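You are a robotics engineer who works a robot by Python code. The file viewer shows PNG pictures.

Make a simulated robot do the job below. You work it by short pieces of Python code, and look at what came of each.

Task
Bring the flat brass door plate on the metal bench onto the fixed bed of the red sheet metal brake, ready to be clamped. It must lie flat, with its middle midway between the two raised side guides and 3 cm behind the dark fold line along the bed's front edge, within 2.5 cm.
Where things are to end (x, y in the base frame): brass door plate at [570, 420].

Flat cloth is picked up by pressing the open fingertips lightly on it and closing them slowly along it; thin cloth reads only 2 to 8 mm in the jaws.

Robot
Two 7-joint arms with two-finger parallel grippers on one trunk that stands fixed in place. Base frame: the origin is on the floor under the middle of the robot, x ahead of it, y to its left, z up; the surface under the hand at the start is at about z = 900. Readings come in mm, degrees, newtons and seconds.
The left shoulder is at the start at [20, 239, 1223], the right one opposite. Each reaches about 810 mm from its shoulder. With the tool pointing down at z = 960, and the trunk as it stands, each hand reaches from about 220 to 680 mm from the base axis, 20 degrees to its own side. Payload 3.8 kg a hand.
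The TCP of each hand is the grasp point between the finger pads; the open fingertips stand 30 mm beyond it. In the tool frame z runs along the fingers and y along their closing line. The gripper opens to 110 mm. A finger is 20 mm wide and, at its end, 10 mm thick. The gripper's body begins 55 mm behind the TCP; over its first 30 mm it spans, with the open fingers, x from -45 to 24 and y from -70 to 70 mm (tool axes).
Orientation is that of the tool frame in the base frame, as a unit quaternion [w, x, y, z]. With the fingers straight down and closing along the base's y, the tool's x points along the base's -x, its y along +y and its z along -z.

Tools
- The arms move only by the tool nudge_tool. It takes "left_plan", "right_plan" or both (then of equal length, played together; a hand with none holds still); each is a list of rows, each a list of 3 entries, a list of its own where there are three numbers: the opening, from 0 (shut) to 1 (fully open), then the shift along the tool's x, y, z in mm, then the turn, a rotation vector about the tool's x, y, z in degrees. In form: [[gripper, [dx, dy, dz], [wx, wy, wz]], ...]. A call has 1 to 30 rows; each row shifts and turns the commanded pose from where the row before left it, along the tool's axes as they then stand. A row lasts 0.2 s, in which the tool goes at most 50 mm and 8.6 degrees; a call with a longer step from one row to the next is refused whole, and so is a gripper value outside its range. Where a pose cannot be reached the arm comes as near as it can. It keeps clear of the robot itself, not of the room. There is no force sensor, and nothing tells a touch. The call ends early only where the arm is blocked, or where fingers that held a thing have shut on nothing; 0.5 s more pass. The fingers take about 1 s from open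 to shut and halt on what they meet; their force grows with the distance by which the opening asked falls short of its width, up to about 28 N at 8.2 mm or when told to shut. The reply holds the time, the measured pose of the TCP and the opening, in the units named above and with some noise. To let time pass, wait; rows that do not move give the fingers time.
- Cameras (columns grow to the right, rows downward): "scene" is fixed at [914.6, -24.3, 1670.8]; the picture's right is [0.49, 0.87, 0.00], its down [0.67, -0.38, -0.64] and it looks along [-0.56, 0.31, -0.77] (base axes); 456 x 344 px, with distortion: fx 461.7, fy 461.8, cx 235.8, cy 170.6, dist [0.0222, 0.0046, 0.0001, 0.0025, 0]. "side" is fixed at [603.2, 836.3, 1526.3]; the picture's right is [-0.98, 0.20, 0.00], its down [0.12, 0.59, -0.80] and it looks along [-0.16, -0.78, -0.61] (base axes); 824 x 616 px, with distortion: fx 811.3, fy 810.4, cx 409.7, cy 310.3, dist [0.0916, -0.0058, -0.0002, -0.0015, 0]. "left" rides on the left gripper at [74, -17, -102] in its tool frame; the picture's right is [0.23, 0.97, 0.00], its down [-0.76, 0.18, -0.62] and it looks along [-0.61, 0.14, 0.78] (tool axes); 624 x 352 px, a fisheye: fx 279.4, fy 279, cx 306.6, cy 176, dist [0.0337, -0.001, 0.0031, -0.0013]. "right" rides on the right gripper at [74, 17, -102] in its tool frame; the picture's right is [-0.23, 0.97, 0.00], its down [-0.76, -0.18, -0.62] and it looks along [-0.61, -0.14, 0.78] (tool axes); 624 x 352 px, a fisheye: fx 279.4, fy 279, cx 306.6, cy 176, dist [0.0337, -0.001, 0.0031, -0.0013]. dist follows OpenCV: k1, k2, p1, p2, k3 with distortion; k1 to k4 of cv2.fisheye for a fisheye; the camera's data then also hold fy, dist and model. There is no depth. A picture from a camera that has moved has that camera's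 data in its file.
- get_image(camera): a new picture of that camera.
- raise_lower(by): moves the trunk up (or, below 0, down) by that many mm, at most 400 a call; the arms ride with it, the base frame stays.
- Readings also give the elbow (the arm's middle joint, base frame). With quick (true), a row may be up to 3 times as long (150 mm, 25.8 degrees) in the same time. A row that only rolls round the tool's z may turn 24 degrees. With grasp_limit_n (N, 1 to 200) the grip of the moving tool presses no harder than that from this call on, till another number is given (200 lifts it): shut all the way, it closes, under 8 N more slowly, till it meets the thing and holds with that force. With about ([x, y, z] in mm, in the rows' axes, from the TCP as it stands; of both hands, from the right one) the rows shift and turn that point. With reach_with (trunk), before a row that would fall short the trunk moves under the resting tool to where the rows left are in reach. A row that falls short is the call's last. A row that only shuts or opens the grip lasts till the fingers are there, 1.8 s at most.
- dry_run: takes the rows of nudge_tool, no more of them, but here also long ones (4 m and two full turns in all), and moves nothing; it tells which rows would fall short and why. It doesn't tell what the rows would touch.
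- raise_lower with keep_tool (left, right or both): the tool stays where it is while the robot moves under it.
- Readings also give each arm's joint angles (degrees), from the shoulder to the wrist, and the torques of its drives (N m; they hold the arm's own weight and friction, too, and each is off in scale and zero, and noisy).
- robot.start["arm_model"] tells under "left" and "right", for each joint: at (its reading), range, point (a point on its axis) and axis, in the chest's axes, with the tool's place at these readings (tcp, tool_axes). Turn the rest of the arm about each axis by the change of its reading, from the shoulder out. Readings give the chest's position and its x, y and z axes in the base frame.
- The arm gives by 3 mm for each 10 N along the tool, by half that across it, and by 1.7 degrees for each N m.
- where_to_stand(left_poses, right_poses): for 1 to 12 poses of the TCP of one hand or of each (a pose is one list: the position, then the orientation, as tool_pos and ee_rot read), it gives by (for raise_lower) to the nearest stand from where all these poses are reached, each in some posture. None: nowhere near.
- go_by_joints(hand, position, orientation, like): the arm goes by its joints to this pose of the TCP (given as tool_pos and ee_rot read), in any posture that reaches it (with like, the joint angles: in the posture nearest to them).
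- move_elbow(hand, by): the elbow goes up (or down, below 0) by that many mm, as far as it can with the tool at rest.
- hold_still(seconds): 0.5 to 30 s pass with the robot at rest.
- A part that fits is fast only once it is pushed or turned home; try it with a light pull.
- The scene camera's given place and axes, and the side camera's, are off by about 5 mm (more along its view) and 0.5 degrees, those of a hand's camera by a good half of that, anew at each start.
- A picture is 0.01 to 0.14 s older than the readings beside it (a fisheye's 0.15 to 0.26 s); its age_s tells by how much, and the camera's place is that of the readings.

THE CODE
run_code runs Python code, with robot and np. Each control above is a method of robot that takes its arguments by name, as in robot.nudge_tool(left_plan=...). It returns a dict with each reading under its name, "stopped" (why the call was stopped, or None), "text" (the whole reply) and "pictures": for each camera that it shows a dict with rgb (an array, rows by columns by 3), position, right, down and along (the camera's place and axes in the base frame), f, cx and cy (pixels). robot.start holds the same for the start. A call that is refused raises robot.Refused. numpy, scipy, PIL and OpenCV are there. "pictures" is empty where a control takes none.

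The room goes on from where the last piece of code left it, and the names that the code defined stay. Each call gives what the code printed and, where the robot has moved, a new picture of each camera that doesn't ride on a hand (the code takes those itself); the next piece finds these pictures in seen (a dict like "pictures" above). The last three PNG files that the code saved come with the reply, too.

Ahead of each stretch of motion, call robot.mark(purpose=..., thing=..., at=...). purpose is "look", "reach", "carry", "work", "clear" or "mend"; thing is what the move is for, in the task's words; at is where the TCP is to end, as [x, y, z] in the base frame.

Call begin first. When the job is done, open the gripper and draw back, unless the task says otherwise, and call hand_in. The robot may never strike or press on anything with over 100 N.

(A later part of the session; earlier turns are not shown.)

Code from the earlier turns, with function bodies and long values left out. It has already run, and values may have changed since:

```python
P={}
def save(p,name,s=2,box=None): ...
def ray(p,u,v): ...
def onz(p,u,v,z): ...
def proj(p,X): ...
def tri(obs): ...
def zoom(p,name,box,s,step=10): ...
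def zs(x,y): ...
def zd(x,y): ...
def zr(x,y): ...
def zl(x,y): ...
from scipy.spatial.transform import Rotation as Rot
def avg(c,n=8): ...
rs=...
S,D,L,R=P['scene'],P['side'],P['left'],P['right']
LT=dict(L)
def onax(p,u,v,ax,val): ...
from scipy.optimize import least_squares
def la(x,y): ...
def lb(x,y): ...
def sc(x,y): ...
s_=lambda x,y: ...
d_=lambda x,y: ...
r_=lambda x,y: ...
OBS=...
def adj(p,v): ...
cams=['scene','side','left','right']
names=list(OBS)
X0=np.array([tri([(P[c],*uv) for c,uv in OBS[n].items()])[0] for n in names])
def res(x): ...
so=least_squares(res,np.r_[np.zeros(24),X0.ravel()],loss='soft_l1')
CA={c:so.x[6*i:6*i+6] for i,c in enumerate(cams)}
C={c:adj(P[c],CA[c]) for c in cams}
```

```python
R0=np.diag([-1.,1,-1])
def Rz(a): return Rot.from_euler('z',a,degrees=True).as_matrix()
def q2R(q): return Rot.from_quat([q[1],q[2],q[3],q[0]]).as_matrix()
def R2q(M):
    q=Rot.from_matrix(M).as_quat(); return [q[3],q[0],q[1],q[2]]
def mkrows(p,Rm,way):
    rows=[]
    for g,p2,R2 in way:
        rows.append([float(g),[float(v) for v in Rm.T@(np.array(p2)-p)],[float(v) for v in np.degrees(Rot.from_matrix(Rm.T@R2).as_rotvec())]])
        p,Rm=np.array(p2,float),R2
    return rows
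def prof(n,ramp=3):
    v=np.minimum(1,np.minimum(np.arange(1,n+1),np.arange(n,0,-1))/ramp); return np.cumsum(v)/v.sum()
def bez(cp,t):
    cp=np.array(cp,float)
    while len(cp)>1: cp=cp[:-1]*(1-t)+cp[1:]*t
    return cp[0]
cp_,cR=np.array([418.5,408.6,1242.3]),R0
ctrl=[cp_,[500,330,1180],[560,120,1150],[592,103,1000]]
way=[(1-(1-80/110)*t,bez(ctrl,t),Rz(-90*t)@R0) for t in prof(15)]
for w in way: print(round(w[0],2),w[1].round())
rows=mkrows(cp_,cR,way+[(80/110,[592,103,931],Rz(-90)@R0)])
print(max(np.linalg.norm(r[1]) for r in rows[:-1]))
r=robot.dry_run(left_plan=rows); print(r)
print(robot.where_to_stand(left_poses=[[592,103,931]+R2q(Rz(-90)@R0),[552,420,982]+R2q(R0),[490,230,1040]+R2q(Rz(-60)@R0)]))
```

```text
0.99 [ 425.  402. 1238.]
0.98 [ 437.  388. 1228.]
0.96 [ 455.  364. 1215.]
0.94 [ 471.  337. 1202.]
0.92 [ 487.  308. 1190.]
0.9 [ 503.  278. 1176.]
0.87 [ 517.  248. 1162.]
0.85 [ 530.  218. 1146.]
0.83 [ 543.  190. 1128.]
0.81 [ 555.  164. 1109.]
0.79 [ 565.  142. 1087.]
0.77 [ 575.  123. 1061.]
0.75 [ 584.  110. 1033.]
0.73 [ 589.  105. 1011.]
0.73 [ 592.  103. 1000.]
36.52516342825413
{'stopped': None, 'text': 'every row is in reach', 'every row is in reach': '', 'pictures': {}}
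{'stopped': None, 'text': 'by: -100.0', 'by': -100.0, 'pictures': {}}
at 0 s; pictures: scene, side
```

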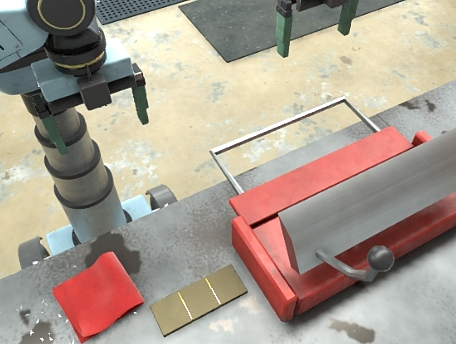

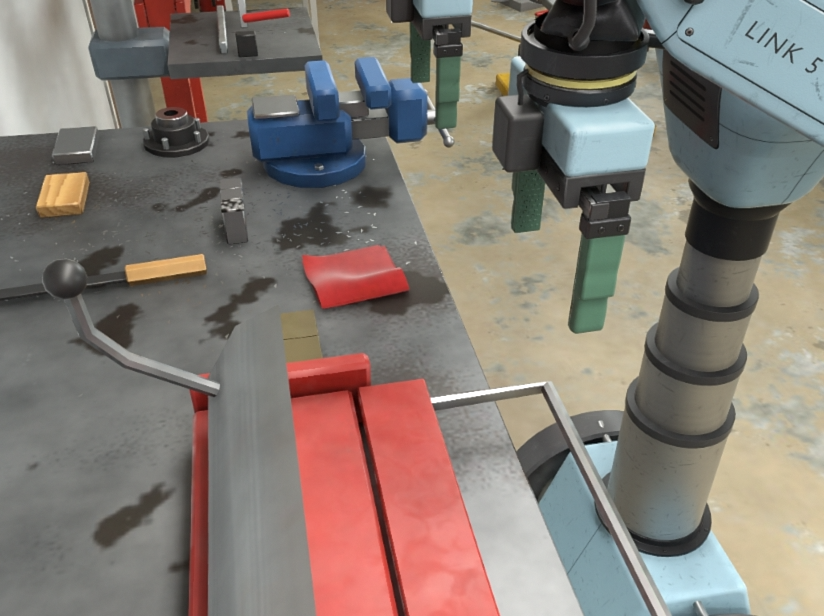

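```python
Rp=Rz(-90)@R0
full=way+[(80/110,[592,103,926],Rp),(0,[580,103,1030],Rp),(0,[500,200,1050],Rz(-75)@R0),(0,[480,330,1040],Rz(-30)@R0),(0,[490,420,1020],R0),(0,[552,420,995],R0),(0,[552,420,978],R0),(1,[540,420,1030],R0),(1,[450,420,1130],R0)]
print(robot.dry_run(left_plan=mkrows(cp_,cR,full))['text'])
AM=robot.start['arm_model']
def fk(side,q,chest=np.array([0,0,1222.8])):
    m=AM[side]; pts=np.array(m['point']+[m['tcp']],float); ax=np.array(m['axis'],float); T=np.array(m['tool_axes'],float).T
    for i in range(7):
        Rm=Rot.from_rotvec(ax[i]/np.linalg.norm(ax[i])*np.radians(q[i]-m['at'][i])).as_matrix()
        pts[i+1:]=(pts[i+1:]-pts[i])@Rm.T+pts[i]; ax[i+1:]=ax[i+1:]@Rm.T; T=Rm@T
    return pts+chest,ax,T
def ik(side,p,Rm,q0):
    def f(q):
        pts,ax,T=fk(side,q); return np.r_[pts[-1]-p,np.degrees(Rot.from_matrix(T@Rm.T).as_rotvec())*5,(q-q0)*.02]
    return least_squares(f,q0).x
q=np.array(AM['left']['at'])
rp=fk('right',AM['right']['at'])[0]
def seg(a,b): return np.linspace(a,b,30)
Rpts=np.r_[seg(rp[3],rp[5]),seg(rp[5],rp[7]+[0,0,55])]
Rf=seg(rp[7]+[0,62,70],rp[7]+[0,62,-30])
from scipy.spatial.distance import cdist
for g,p,Rm in full:
    q=ik('left',np.array(p),Rm,q); pts=fk('left',q)[0]
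    A=np.r_[seg(pts[3],pts[5]),seg(pts[5],pts[7])]
    print(np.round(p),q.round(),pts[3].round(),round(np.linalg.norm(pts[5]-pts[1])),round(cdist(A,Rpts).min()),round(cdist(A,Rf).min()))
```

```text
every row is in reach
[ 425.  402. 1238.] [ 116.   63.  -88.   90.  102. -114.   28.] [ 177.  511. 1299.] 482 360 298
[ 437.  388. 1228.] [ 114.   60.  -89.   89.  102. -112.   24.] [ 189.  505. 1299.] 484 346 284
[ 455.  364. 1215.] [ 112.   57.  -89.   88.  102. -110.   19.] [ 206.  492. 1298.] 488 324 262
[ 471.  337. 1202.] [ 110.   53.  -89.   87.  101. -107.   15.] [ 225.  478. 1297.] 492 299 238
[ 487.  308. 1190.] [ 108.   49.  -89.   85.  101. -105.   10.] [ 244.  461. 1296.] 498 274 215
[ 503.  278. 1176.] [ 106.   44.  -89.   83.  100. -103.    5.] [ 263.  441. 1293.] 505 250 192
[ 517.  248. 1162.] [ 104.   39.  -89.   80.   99. -101.    0.] [ 280.  420. 1289.] 513 227 173
[ 530.  218. 1146.] [102.  34. -90.  77.  98. -99.  -5.] [ 296.  396. 1283.] 523 208 159
[ 543.  190. 1128.] [100.  30. -90.  73.  97. -97. -12.] [ 310.  373. 1276.] 534 192 146
[ 555.  164. 1109.] [ 98.  25. -91.  69.  96. -96. -18.] [ 321.  349. 1267.] 545 179 131
[ 565.  142. 1087.] [ 96.  21. -91.  64.  95. -93. -26.] [ 330.  325. 1256.] 557 168 119
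[ 575.  123. 1061.] [ 94.  17. -92.  59.  94. -91. -33.] [ 337.  304. 1243.] 568 159 109
[ 584.  110. 1033.] [ 91.  13. -93.  54.  92. -89. -42.] [ 341.  284. 1228.] 579 157 100
[ 589.  105. 1011.] [ 89.  11. -93.  51.  92. -87. -48.] [ 342.  272. 1217.] 585 159 95
[ 592.  103. 1000.] [ 88.  10. -94.  49.  91. -86. -51.] [ 342.  267. 1211.] 589 161 93
[592 103 926] [ 81.   8. -96.  44.  89. -79. -53.] [ 339.  253. 1172.] 597 189 95
[ 580  103 1030] [ 91.  13. -93.  56.  92. -88. -47.] [ 341.  282. 1227.] 576 152 95
[ 500  200 1050] [ 94.  38. -93.  90.  93. -90. -24.] [ 291.  414. 1240.] 482 179 125
[ 480  330 1040] [ 94.  56. -94.  93.  92. -89.   8.] [ 226.  488. 1234.] 469 296 233
[ 490  420 1020] [ 92.  61. -95.  83.  91. -87.  22.] [ 204.  505. 1226.] 504 388 323
[552 420 995] [ 88.  48. -95.  62.  92. -84.  13.] [ 257.  459. 1214.] 563 399 330
[552 420 978] [ 87.  48. -95.  61.  92. -82.  13.] [ 258.  458. 1207.] 565 401 330
[ 540  420 1030] [ 92.  51. -94.  67.  92. -88.  16.] [ 245.  471. 1229.] 551 395 331
[ 450  420 1130] [ 103.   66.  -90.   91.   96. -101.   26.] [ 175.  521. 1258.] 477 379 317
at 0 s; pictures: scene, side
```

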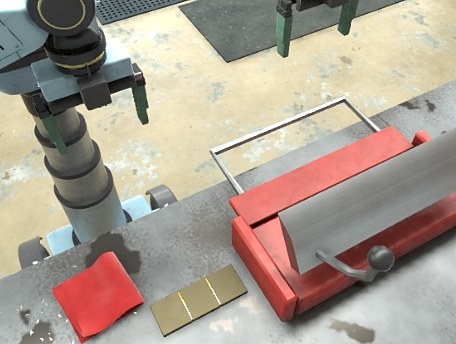

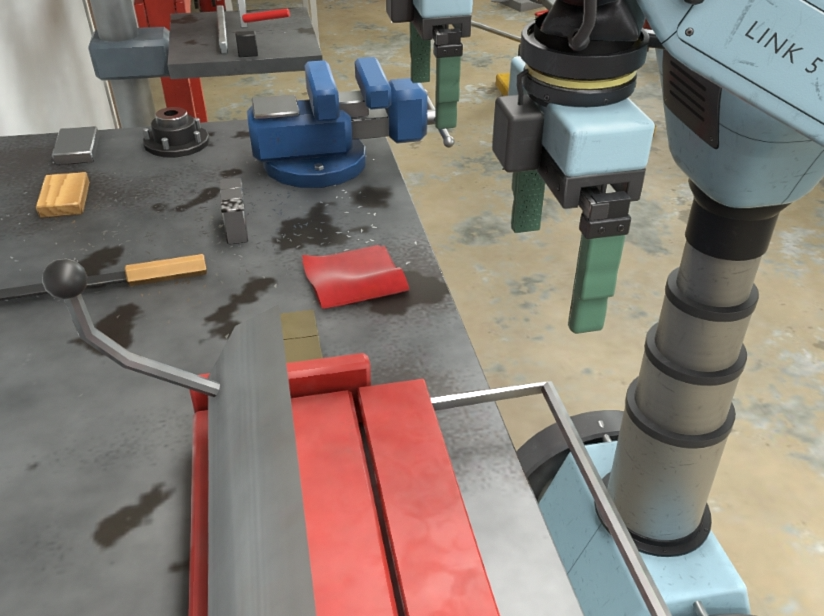

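```python
LOG=[]
def go(way,**kw):
    global cp_,cR,last
    r=robot.nudge_tool(left_plan=mkrows(cp_,cR,way),**kw)
    cp_,cR=np.array(way[-1][1],float),way[-1][2]; last=r; LOG.append((cp_,cR,r))
    print(r['text']); 
    pts,ax,T=fk('left',r['left_joint angles'],np.array(r['chest position']))
    print('cmd',cp_.round(1),'fk',pts[-1].round(1),'rot err',np.degrees(Rot.from_matrix(q2R(r['left_ee_rot'])@cR.T).as_rotvec()).round(2))
    return r
ctrl=[cp_,[500,325,1190],[580,105,1170],[592,103,970]]
way=[(1-(1-80/110)*t,bez(ctrl,t),Rz(-90*t)@R0) for t in prof(15)]
print([list(w[1].round()) for w in way])
robot.mark(purpose='reach',thing='brass door plate',at=[592,103,931])
r=go(way)
L1,_=avg('left',4); R1,_=avg('right',4)
save(L1,'a.png',2); save(R1,'b.png',2)
```

```text
[[np.float64(425.0), np.float64(402.0), np.float64(1238.0)], [np.float64(437.0), np.float64(387.0), np.float64(1231.0)], [np.float64(456.0), np.float64(362.0), np.float64(1220.0)], [np.float64(474.0), np.float64(333.0), np.float64(1209.0)], [np.float64(491.0), np.float64(303.0), np.float64(1197.0)], [np.float64(508.0), np.float64(272.0), np.float64(1184.0)], [np.float64(524.0), np.float64(241.0), np.float64(1170.0)], [np.float64(538.0), np.float64(210.0), np.float64(1153.0)], [np.float64(552.0), np.float64(182.0), np.float64(1133.0)], [np.float64(564.0), np.float64(156.0), np.float64(1110.0)], [np.float64(574.0), np.float64(135.0), np.float64(1082.0)], [np.float64(582.0), np.float64(118.0), np.float64(1050.0)], [np.float64(588.0), np.float64(107.0), np.float64(1013.0)], [np.float64(591.0), np.float64(104.0), np.float64(985.0)], [np.float64(592.0), np.float64(103.0), np.float64(970.0)]]
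time_s: 3.6
left_tool_pos: [590.4, 102.2, 971.0]
left_ee_rot: [0.003, 0.706, 0.708, -0.001]
left_width: 79.0
left_joint angles: [86.9, 9.7, -97.8, 48.7, 93.3, -81.5, -50.9]
left_joint torques: [22.67, -0.5, 7.87, -2.35, -0.17, 0.08, 0.16]
left_elbow: [343.7, 263.0, 1199.7]
right_tool_pos: [418.9, 42.4, 1213.2]
right_ee_rot: [0.0, 0.0, 1.0, 0.0]
right_width: 109.7
right_joint angles: [101.6, 2.4, -72.2, 77.5, -82.0, 110.1, -101.6]
right_joint torques: [17.22, 0.86, 6.2, -0.94, 0.08, -0.14, -0.01]
right_elbow: [334.2, -223.0, 1298.6]
left joints allow a turn about the tool's z of: [120.0, -220.0]
trunk travel left (down, up): [-320.0, 250.0]
chest position: [-0.1, 0.5, 1222.8]
chest axes: [[1.0, 0.0, 0.0], [0.0, 1.0, 0.0001], [0.0, -0.0001, 1.0]]
cmd [592. 103. 970.] fk [590.2 101.5 970.2] rot err [-0.32 -0.16  0.16]
at 4 s; pictures: scene, side, a.png, b.png
```

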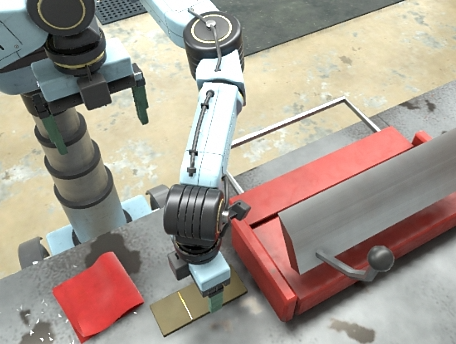

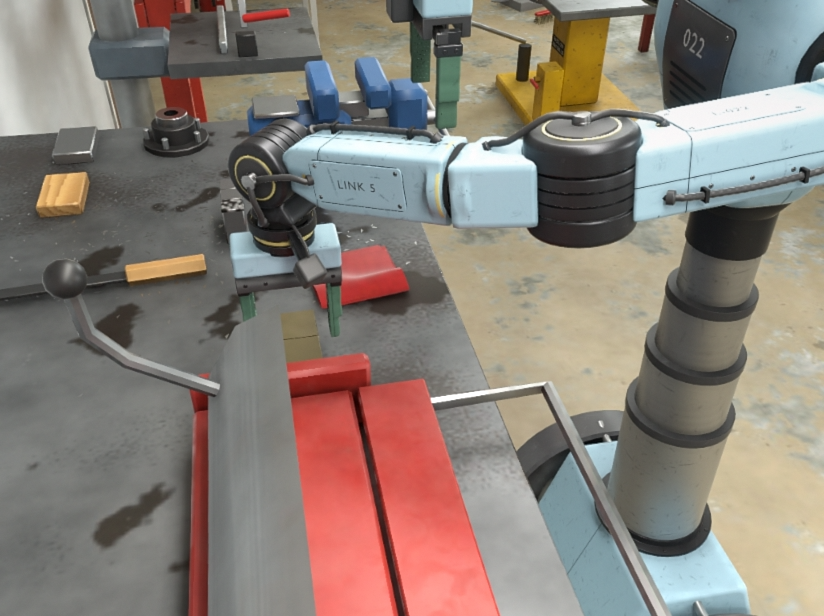

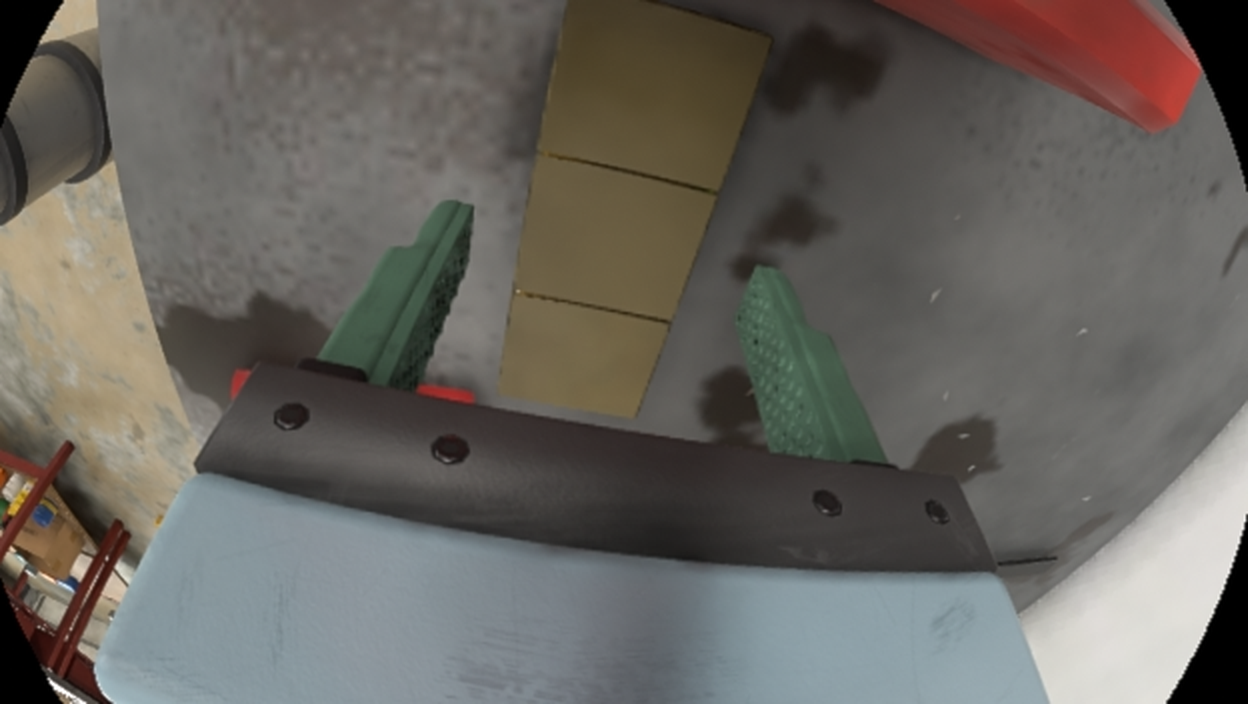

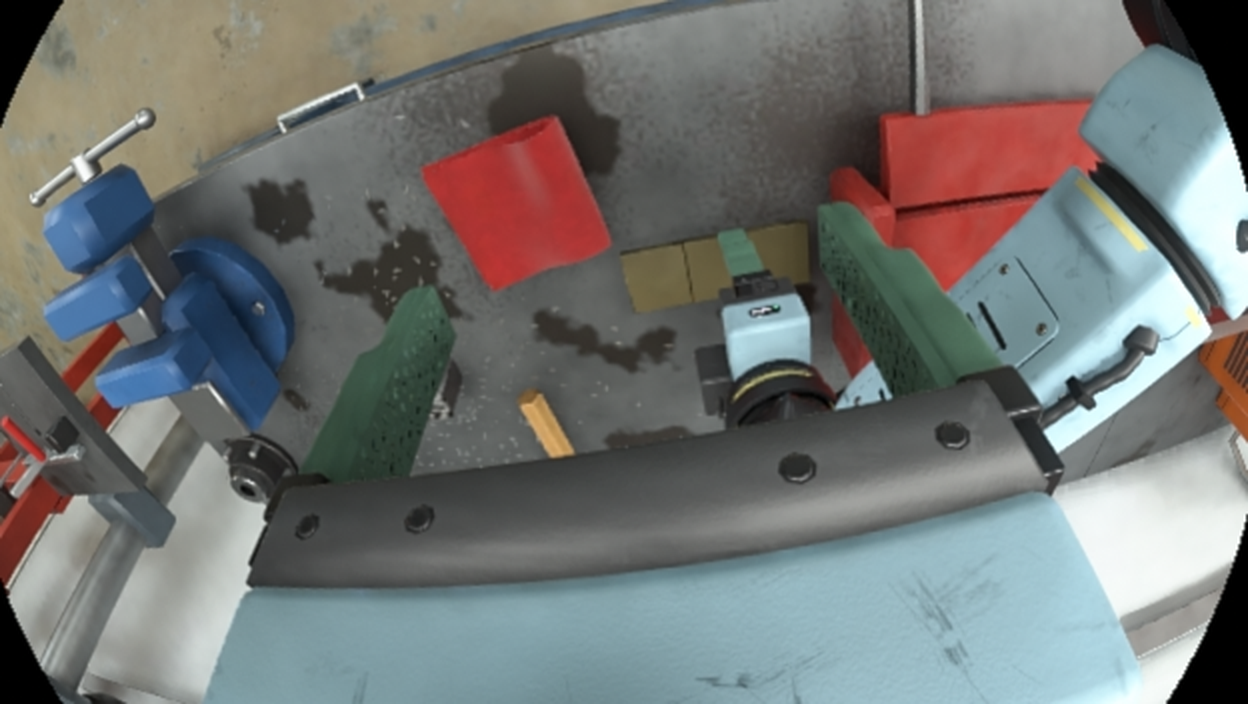

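```python
zoom(L1,'a.png',(200,0,420,220),5,10)
print({k:v for k,v in L1.items() if k!='rgb'})
pts=dict(p_fl=(772,40),l2n=(539,152),l2f=(717,192),l1n=(514,291),l1f=(670,322),p_nr=(499,394),p_fr=(636,418))
for z in [903,906]:
    print(z,{k:list(map(float,onz(L1,x/2-.5,y/2-.5,z).round(1)[:2])) for k,(x,y) in pts.items()})
for x,y in [(473,207),(757,266),(737,320)]: print(onz(L1,x/2-.5,y/2-.5,941))
```

```text
{'position': array([ 571.9,  176.4, 1072.9]), 'right': array([0.9729, 0.2316, 0.0016]), 'down': array([ 0.1795, -0.7586,  0.6264]), 'along': array([ 0.1463, -0.609 , -0.7795]), 'f': 279.4, 'cx': 306.6, 'cy': 176.0, 'fy': 279.0, 'dist': array([ 0.0337, -0.001 ,  0.0031, -0.0013]), 'model': 'fisheye', 'age_s': 0.209}
903 {'p_fl': [621.5, 169.1], 'l2n': [562.1, 116.9], 'l2f': [620.8, 117.0], 'l1n': [561.8, 63.4], 'l1f': [620.7, 63.0], 'p_nr': [561.7, 10.9], 'p_fr': [621.3, 10.7]}
906 {'p_fl': [620.6, 169.2], 'l2n': [562.3, 118.0], 'l2f': [619.9, 118.0], 'l1n': [561.9, 65.4], 'l1f': [619.8, 65.0], 'p_nr': [561.9, 13.9], 'p_fr': [620.5, 13.6]}
[549.8848162  112.12800478 941.        ]
[627.85000633 112.41537471 941.        ]
[628.85661681  93.76154517 941.        ]
at 4 s; pictures: a.png
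```

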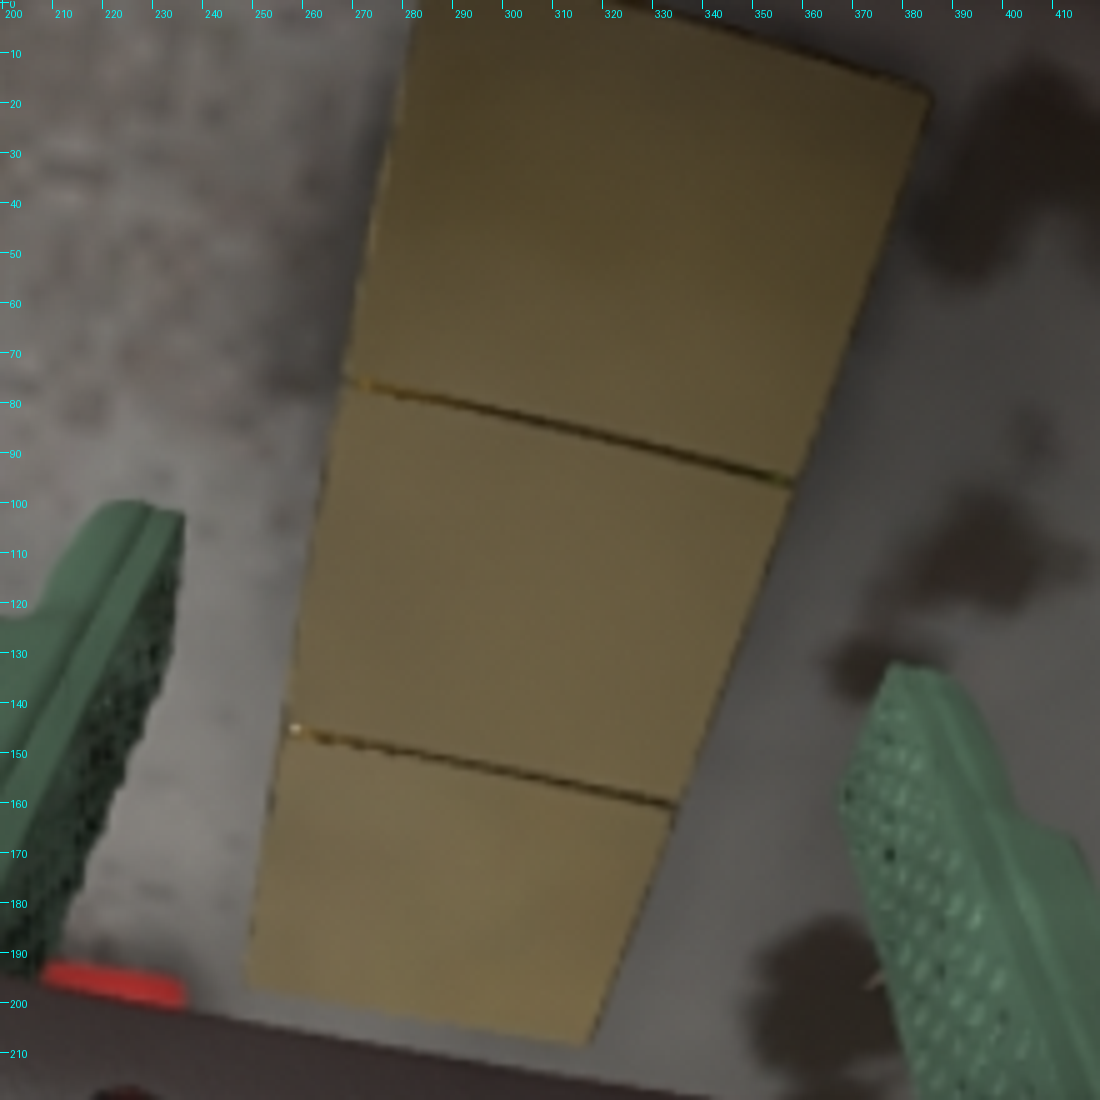

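```python
g=74/110
way=[(g,[592.6,103.2,958],Rp),(g,[593.5,103.5,943],Rp),(g,[594,103.5,934],Rp),(g,[594,103.5,930],Rp),(g,[594,103.5,928],Rp)]
r=go(way)
L2,_=avg('left',4); R2,_=avg('right',4)
zoom(L2,'a.png',(180,0,440,240),4,20); zoom(R2,'b.png',(300,90,430,180),8)
```

```text
time_s: 4.9
left_tool_pos: [593.1, 102.7, 931.1]
left_ee_rot: [0.002, 0.706, 0.709, -0.002]
left_width: 74.0
left_joint angles: [82.6, 7.5, -97.8, 43.3, 91.5, -78.5, -53.6]
left_joint torques: [18.96, -1.88, 5.98, -2.57, -0.16, 0.21, 0.0]
left_elbow: [340.5, 252.6, 1178.9]
right_tool_pos: [418.7, 42.5, 1213.4]
right_ee_rot: [0.0, 0.0, 1.0, 0.0]
right_width: 109.7
right_joint angles: [101.6, 2.4, -72.2, 77.5, -82.0, 110.1, -101.6]
right_joint torques: [17.58, 1.19, 5.64, -0.48, 0.04, -0.06, 0.09]
right_elbow: [334.2, -223.0, 1298.6]
left joints allow a turn about the tool's z of: [110.0, -220.0]
trunk travel left (down, up): [-320.0, 250.0]
chest position: [-0.4, 0.5, 1222.8]
chest axes: [[1.0, 0.0, 0.0002], [0.0, 1.0, 0.0001], [-0.0002, -0.0001, 1.0]]
cmd [594.  103.5 928. ] fk [593.1 103.1 929.3] rot err [-0.32 -0.    0.24]
at 5 s; pictures: scene, side, a.png, b.png
```

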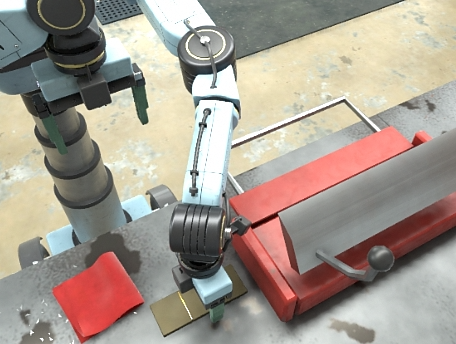

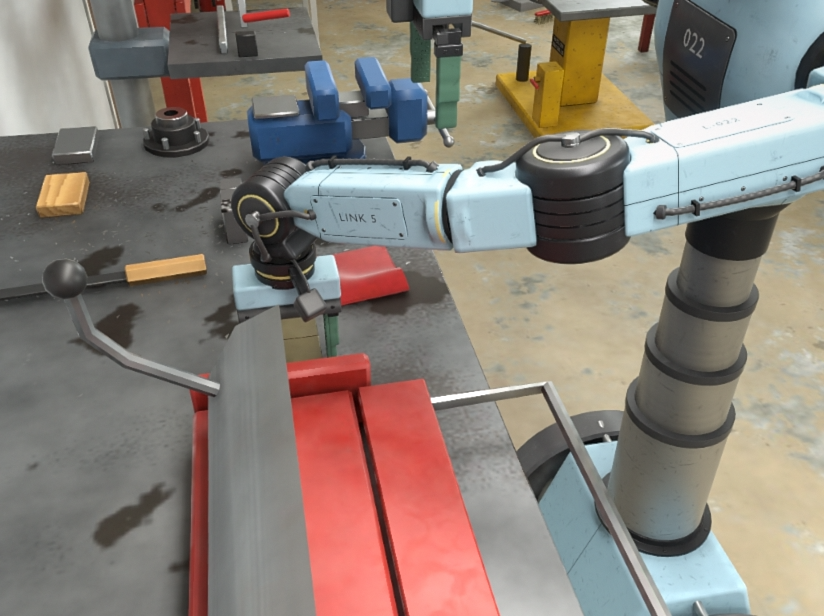

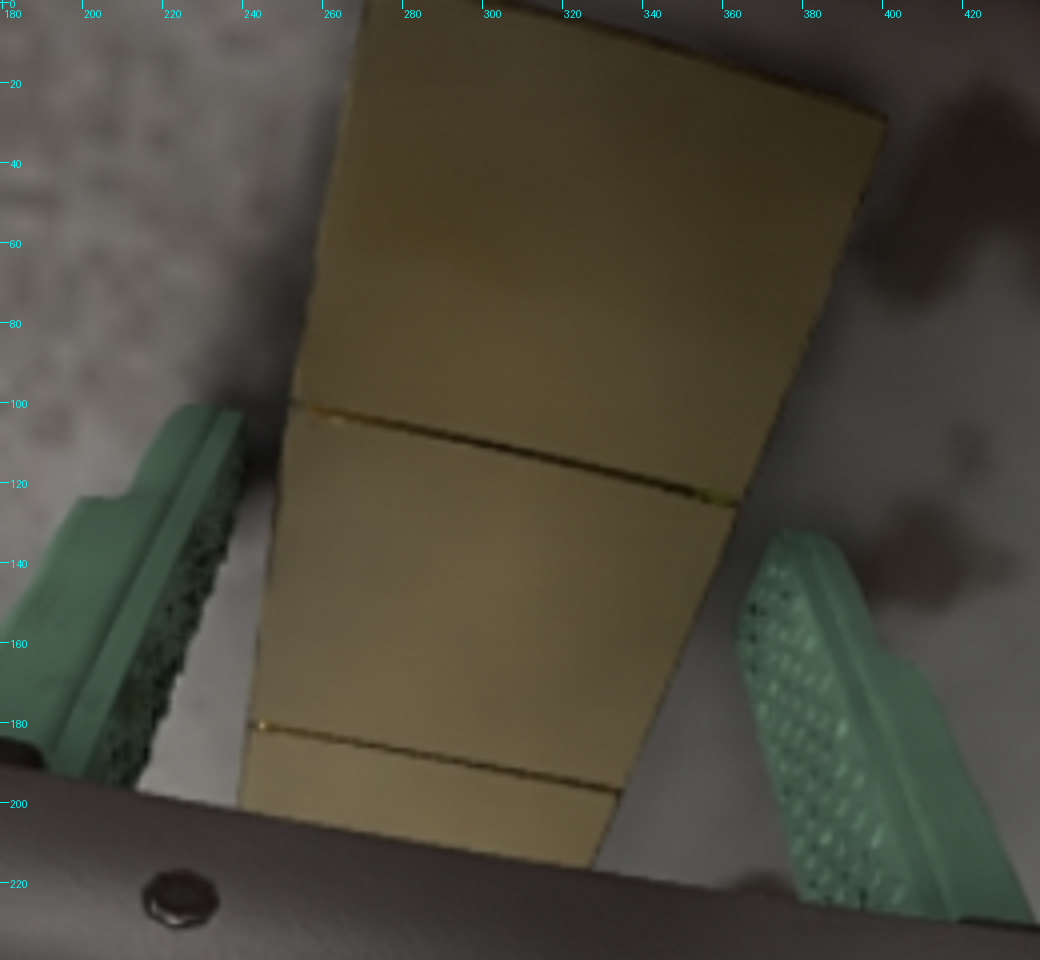

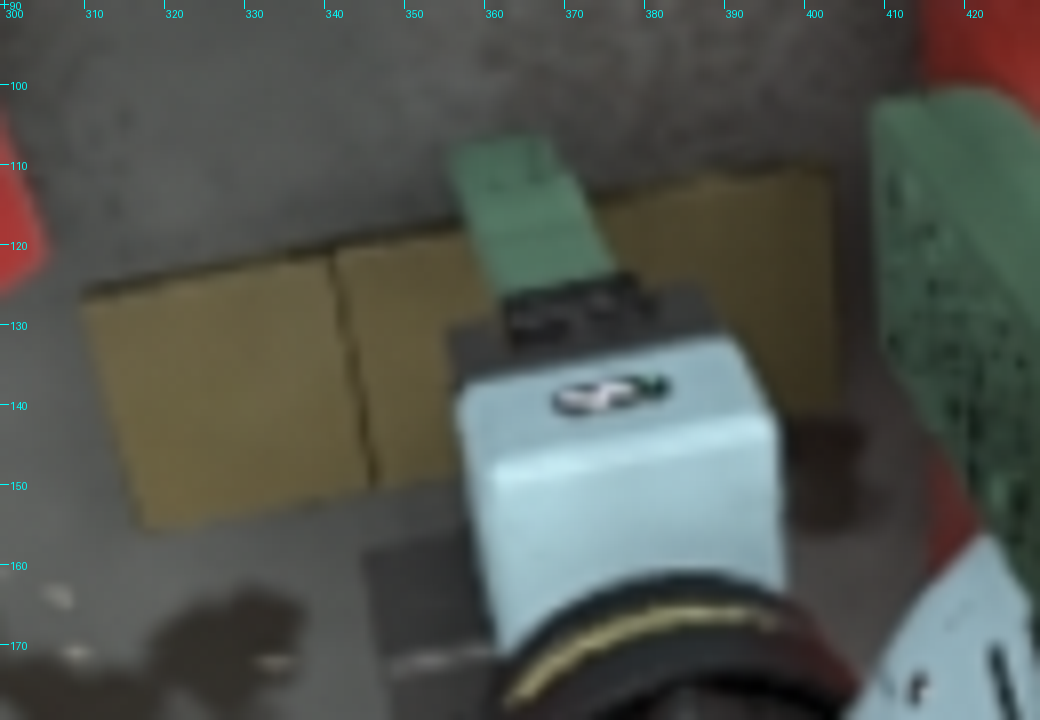

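```python
r=go([(0,cp_,Rp)])
L3,_=avg('left',4); R3,_=avg('right',4)
zoom(L3,'a.png',(180,0,440,240),4,20); zoom(R3,'b.png',(300,90,430,180),8)
```

```text
time_s: 5.9
left_tool_pos: [593.1, 102.5, 931.2]
left_ee_rot: [0.002, 0.706, 0.708, -0.002]
left_width: 59.7
left_joint angles: [82.6, 7.4, -97.8, 43.2, 91.5, -78.6, -53.7]
left_joint torques: [19.0, -1.11, 5.48, -1.92, -0.14, 0.24, 0.13]
left_elbow: [342.4, 251.2, 1177.3]
right_tool_pos: [418.5, 42.6, 1213.3]
right_ee_rot: [0.0, 0.0, 1.0, 0.0]
right_width: 109.7
right_joint angles: [101.6, 2.4, -72.2, 77.5, -82.0, 110.1, -101.6]
right_joint torques: [17.32, 0.66, 5.85, -1.5, 0.11, -0.05, -0.02]
right_elbow: [334.2, -223.0, 1298.6]
left joints allow a turn about the tool's z of: [110.0, -220.0]
trunk travel left (down, up): [-320.0, 250.0]
chest position: [-0.5, 0.6, 1222.8]
chest axes: [[1.0, 0.0, 0.0004], [0.0, 1.0, 0.0], [-0.0004, 0.0, 1.0]]
cmd [594.  103.5 928. ] fk [592.8 102.8 929.4] rot err [-0.32 -0.    0.16]
at 6 s; pictures: scene, side, a.png, b.png
```

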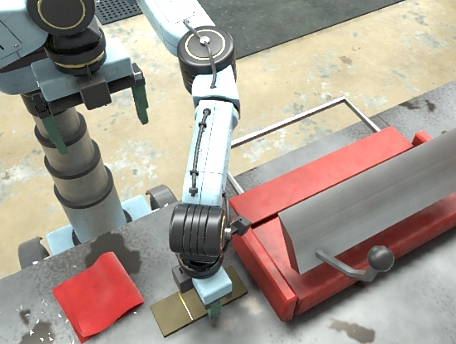

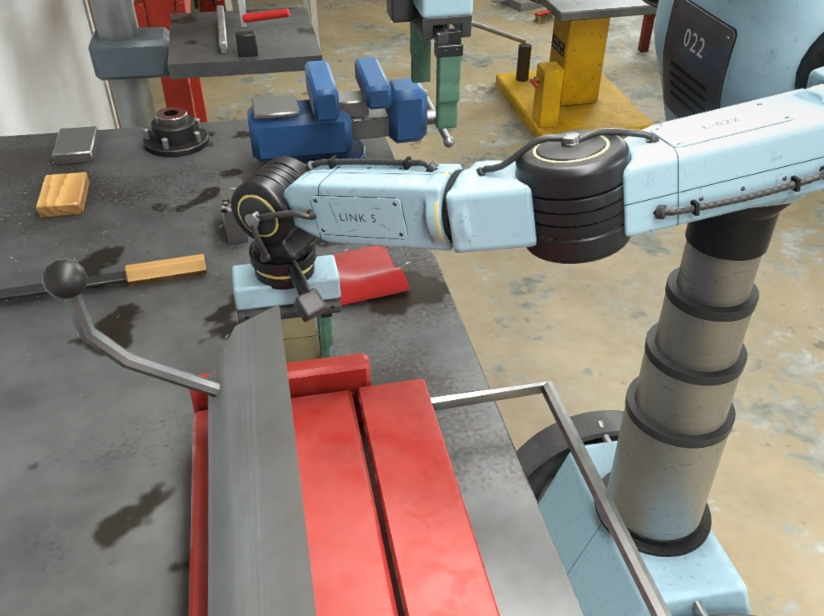

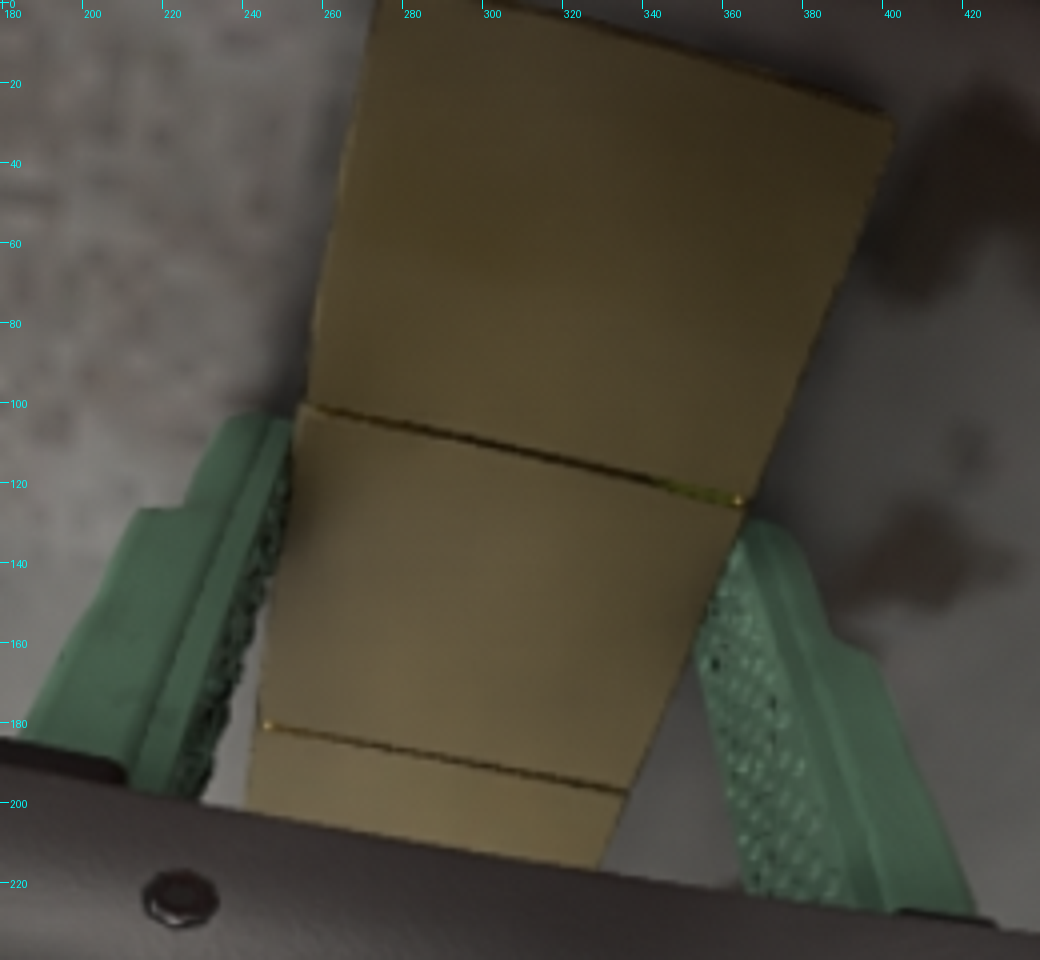

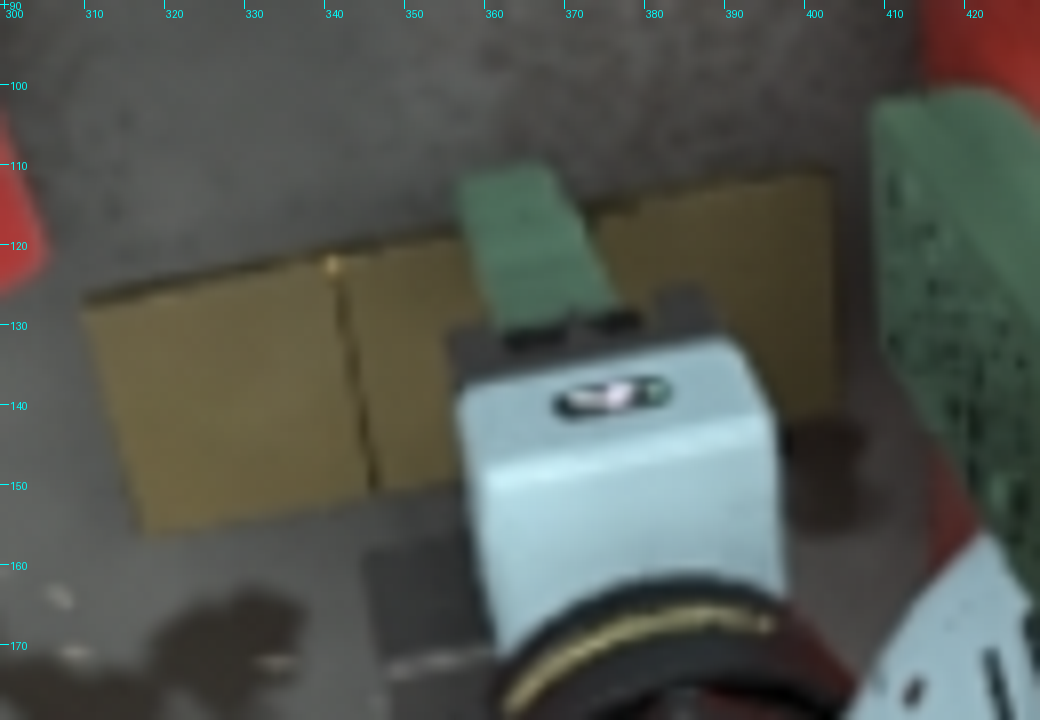

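```python
robot.mark(purpose='carry',thing='brass door plate',at=[552,420,983])
r=go([(0,[594,103.5,z],Rp) for z in [932,939,948,954]])
L4,_=avg('left',4); R4,_=avg('right',4)
zoom(L4,'a.png',(180,0,440,240),4,20); zoom(R4,'b.png',(300,90,430,180),8)
```

```text
time_s: 7.2
left_tool_pos: [593.9, 101.9, 954.1]
left_ee_rot: [-0.002, 0.706, 0.709, 0.0]
left_width: 59.7
left_joint angles: [84.7, 8.4, -96.7, 45.5, 91.5, -81.1, -52.6]
left_joint torques: [25.65, -0.91, 9.18, -2.59, -0.15, 0.21, 0.13]
left_elbow: [339.5, 260.5, 1190.2]
right_tool_pos: [419.4, 42.6, 1213.1]
right_ee_rot: [0.0, 0.0, 1.0, 0.0]
right_width: 109.7
right_joint angles: [101.6, 2.4, -72.2, 77.5, -82.0, 110.1, -101.6]
right_joint torques: [17.67, 0.88, 5.7, -0.75, 0.1, -0.1, 0.02]
right_elbow: [334.2, -223.0, 1298.6]
left joints allow a turn about the tool's z of: [120.0, -220.0]
trunk travel left (down, up): [-320.0, 250.0]
chest position: [0.4, 0.6, 1222.8]
chest axes: [[1.0, 0.0, -0.0005], [0.0, 1.0, 0.0], [0.0005, 0.0, 1.0]]
cmd [594.  103.5 954. ] fk [593.6 103.  953.7] rot err [0.16 0.16 0.24]
at 7 s; pictures: scene, side, a.png, b.png
```

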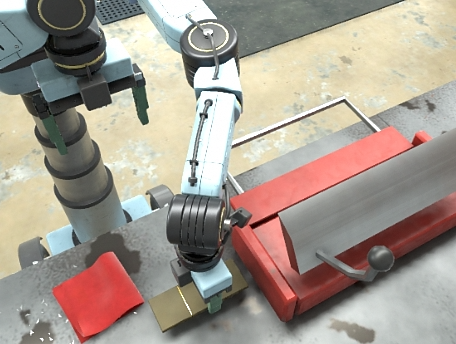

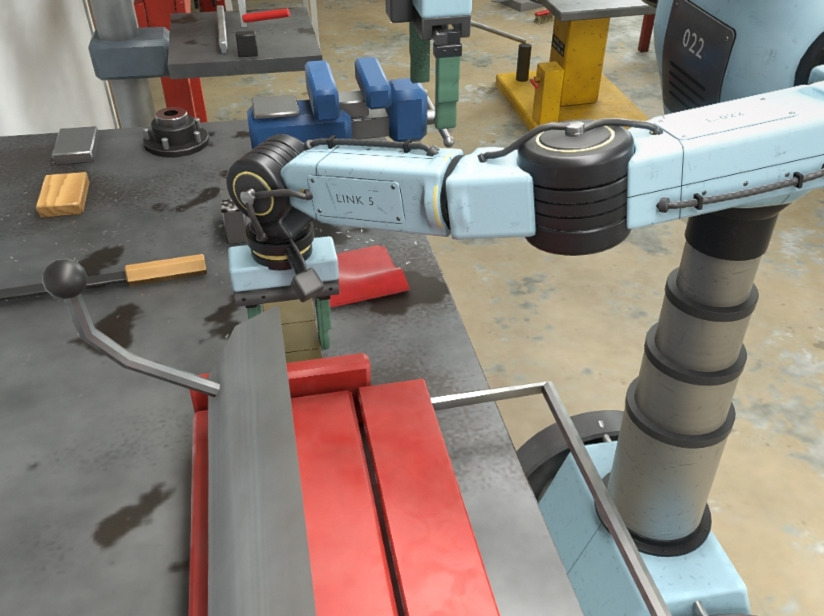

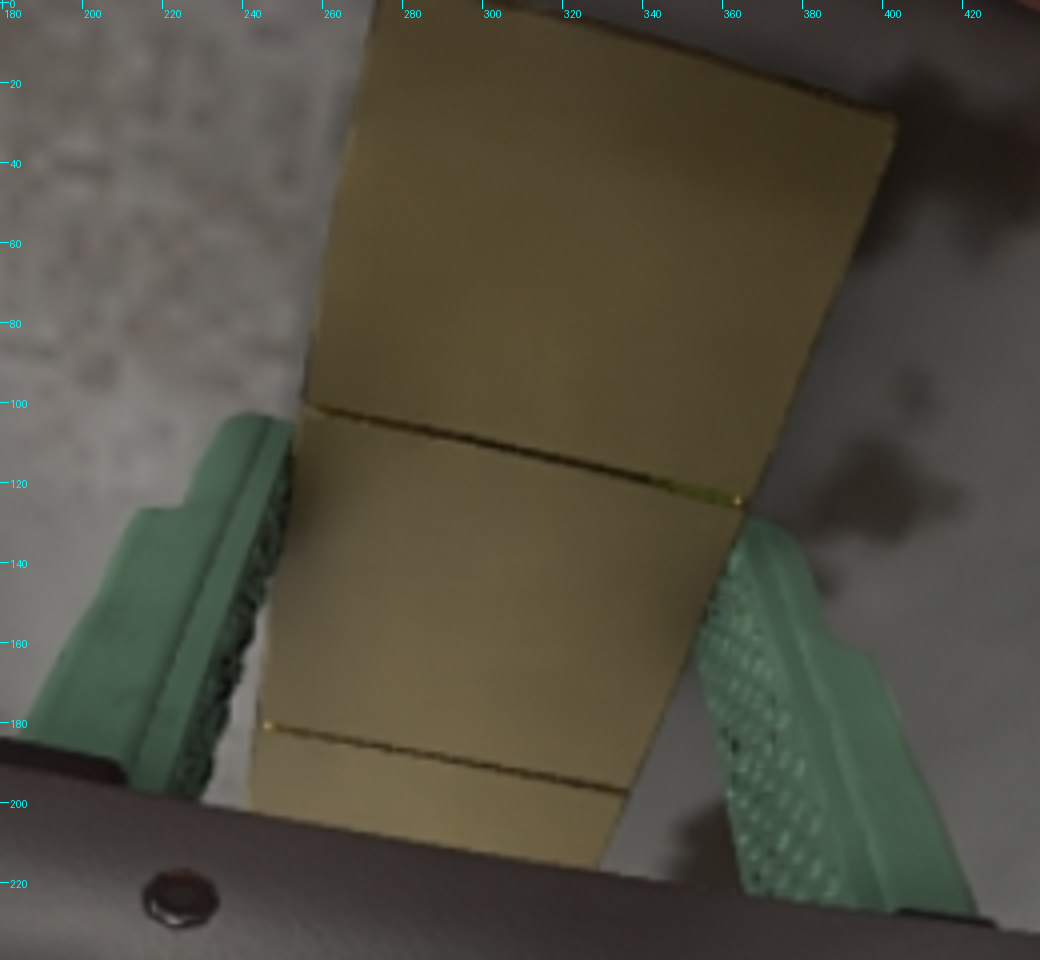

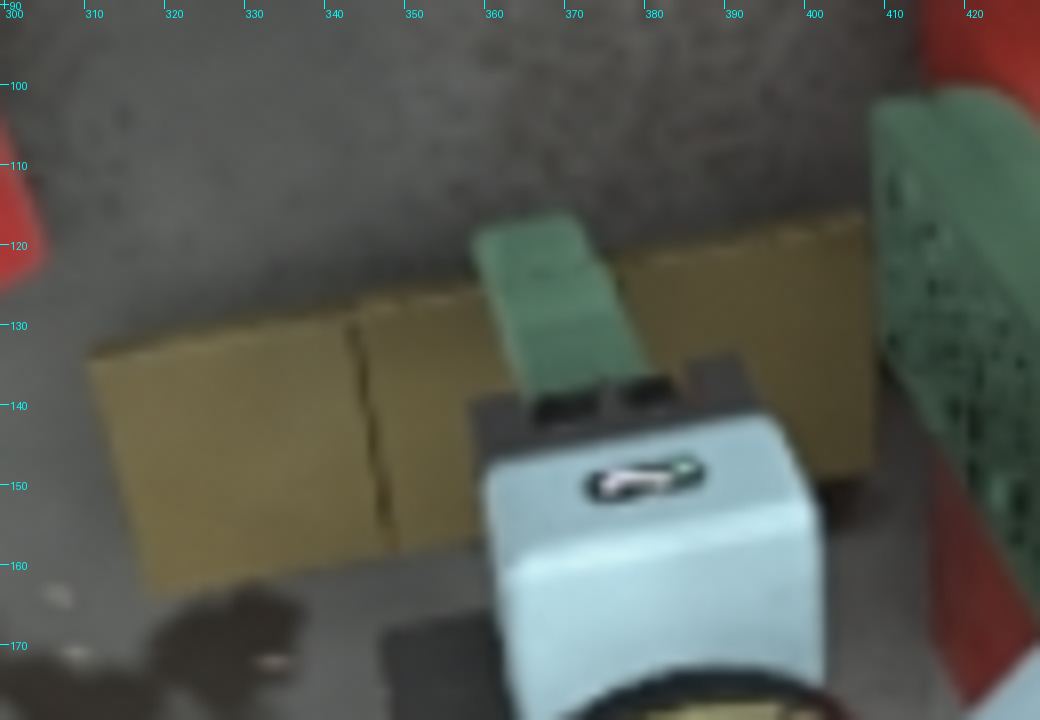

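```python
print('guide top',tri([(C['scene'],*s_(604,218)),(C['side'],*d_(650,236)),(C['left'],*la(510,363)),(C['right'],*r_(626,292))]))
print('guide top outer',tri([(C['scene'],*s_(558,238)),(C['left'],*la(445,360))]))
def box(x,y,z,s=6):
    g=[np.linspace(a,b,max(2,int((b-a)/s)+1)) for a,b in (x,y,z)]
    return np.stack(np.meshgrid(*g),-1).reshape(-1,3)
from scipy.spatial import cKDTree
prof_=[(602,1074),(606,1080),(645,1062),(678,1005),(655,990),(602,1074)]
pp=np.concatenate([np.linspace(a,b,25) for a,b in zip(prof_,prof_[1:])])
bar=np.array([[x,y,z] for x,z in pp for y in np.arange(226,615,4)])
T={'bar':cKDTree(bar),'guide':cKDTree(box((520,706),(195,220),(900,984),3)),'bed':cKDTree(box((330,706),(219,620),(940,954),4))}
plate=box((-93,67),(-30,30),(27,30),4)
grip=np.r_[box((-24,24),(-55,55),(-150,-55)),box((-45,-24),(-20,20),(-150,-55)),box((-12,12),(-45,45),(-55,30)),box((50,98),(-38,5),(-135,-85))]
def clear(way):
    for g,p,Rm in way:
        print(np.round(p),{k:(round(t.query(plate@Rm.T+p)[0].min()),round(t.query(grip@Rm.T+p)[0].min())) for k,t in T.items()})
def arc(ctrl,ss):
    tt=np.linspace(0,1,400);Q=np.array([bez(ctrl,t) for t in tt]);Ls=np.r_[0,np.cumsum(np.linalg.norm(np.diff(Q,axis=0),axis=1))]
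    return [bez(ctrl,np.interp(s*Ls[-1],Ls,tt)) for s in ss]
ss=prof(19)
pos=arc([cp_,[585,95,1070],[490,130,1060],[462,400,1030],[512,420,1003]],ss)
yaw=np.r_[0,0,0,prof(16)]*90-90
way=[(0,p,Rz(a)@R0) for p,a in zip(pos,yaw)]
clear(way)
print(robot.dry_run(left_plan=mkrows(cp_,cR,way))['text'])
```

```text
guide top (array([522.6, 211.7, 978.5]), [1.8, 4.9, 4.3, 1.3])
guide top outer (array([522.8, 196.1, 976.2]), [0.2, 0.2])
[593. 103. 962.] {'bar': (85, 25), 'guide': (25, 63), 'bed': (49, 95)}
[590. 103. 978.] {'bar': (77, 26), 'guide': (25, 79), 'bed': (49, 104)}
[ 582.  105. 1001.] {'bar': (70, 30), 'guide': (23, 78), 'bed': (50, 104)}
[ 570.  113. 1021.] {'bar': (65, 46), 'guide': (16, 69), 'bed': (53, 100)}
[ 556.  127. 1034.] {'bar': (63, 68), 'guide': (20, 54), 'bed': (54, 90)}
[ 542.  147. 1041.] {'bar': (71, 49), 'guide': (27, 38), 'bed': (57, 76)}
[ 530.  168. 1044.] {'bar': (78, 41), 'guide': (30, 30), 'bed': (60, 65)}
[ 520.  190. 1045.] {'bar': (79, 43), 'guide': (31, 31), 'bed': (61, 61)}
[ 512.  213. 1044.] {'bar': (74, 40), 'guide': (30, 30), 'bed': (60, 60)}
[ 505.  237. 1043.] {'bar': (61, 46), 'guide': (29, 31), 'bed': (59, 59)}
[ 499.  260. 1040.] {'bar': (47, 52), 'guide': (26, 41), 'bed': (56, 56)}
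[ 495.  284. 1037.] {'bar': (47, 57), 'guide': (23, 53), 'bed': (53, 53)}
[ 492.  308. 1034.] {'bar': (49, 62), 'guide': (24, 64), 'bed': (50, 50)}
[ 490.  332. 1030.] {'bar': (51, 64), 'guide': (48, 79), 'bed': (46, 46)}
[ 490.  356. 1025.] {'bar': (53, 63), 'guide': (78, 97), 'bed': (41, 41)}
[ 492.  380. 1019.] {'bar': (54, 61), 'guide': (110, 117), 'bed': (35, 35)}
[ 498.  403. 1012.] {'bar': (54, 57), 'guide': (143, 138), 'bed': (28, 28)}
[ 506.  416. 1007.] {'bar': (52, 50), 'guide': (162, 150), 'bed': (23, 23)}
[ 512.  420. 1003.] {'bar': (50, 45), 'guide': (170, 155), 'bed': (19, 19)}
every row is in reach
at 7 s; pictures: scene, side
```

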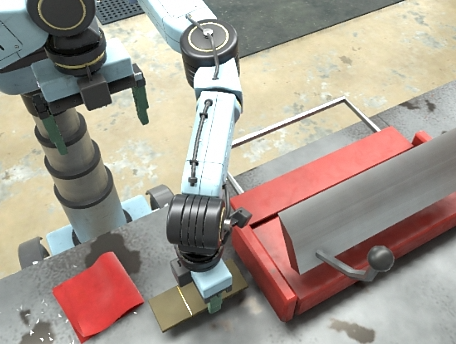

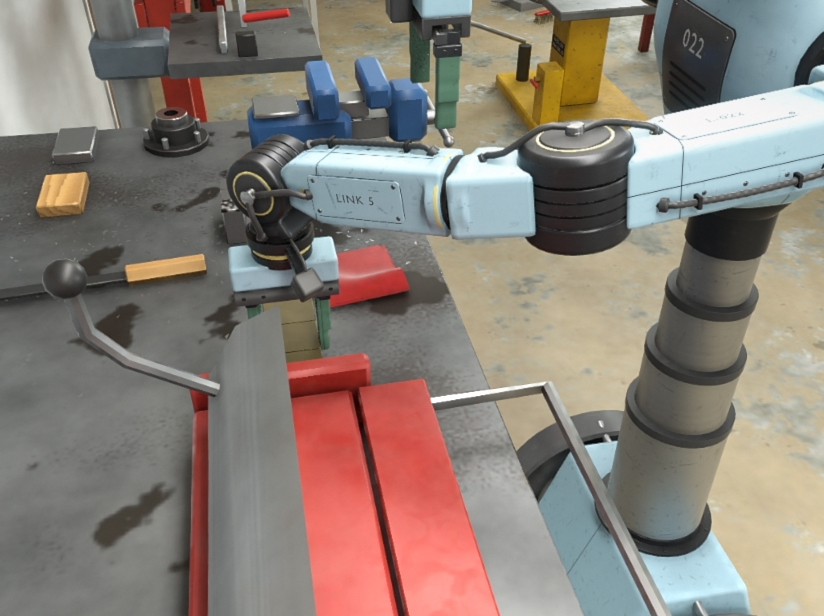

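```python
pos=arc([cp_,[587,85,1076],[490,130,1060],[462,400,1030],[520,420,1003]],ss)
way=[(0,p,Rz(a)@R0) for p,a in zip(pos,yaw)]
r=go(way)
L5,_=avg('left',4); R5,_=avg('right',4); D5,_=avg('side',4)
save(L5,'a.png',2); zoom(R5,'b.png',(430,40,624,240),5); zoom(D5,'c.png',(230,330,560,616),3,20)
```

```text
time_s: 8.9
left_tool_pos: [543.2, 139.7, 1043.0]
left_ee_rot: [0.001, 0.624, 0.781, 0.001]
left_width: 1.4
left_joint angles: [94.6, 24.6, -95.9, 73.9, 94.9, -87.2, -28.1]
left_joint torques: [19.82, -1.02, 10.41, -3.0, -0.22, 0.08, 0.01]
left_elbow: [327.1, 347.7, 1243.9]
right_tool_pos: [419.1, 42.1, 1213.1]
right_ee_rot: [0.0, 0.0, 1.0, 0.0]
right_width: 109.7
right_joint angles: [101.6, 2.4, -72.2, 77.5, -82.0, 110.1, -101.6]
right_joint torques: [17.82, 0.27, 5.79, -1.09, 0.13, -0.01, 0.04]
right_elbow: [334.2, -223.0, 1298.6]
left joints allow a turn about the tool's z of: [140.0, -200.0]
trunk travel left (down, up): [-320.0, 250.0]
chest position: [0.3, 0.7, 1221.9]
chest axes: [[1.0, 0.0001, -0.0001], [-0.0001, 1.0, 0.0005], [0.0001, -0.0005, 1.0]]
stopped in row 7 (left hand): the held thing left the tool; the commanded pose is now the measured one
cmd [ 520.  420. 1003.] fk [ 543.4  142.1 1042.3] rot err [  0.12  -0.12 -77.25]
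at 9 s; pictures: scene, side, a.png, b.png, c.png
```

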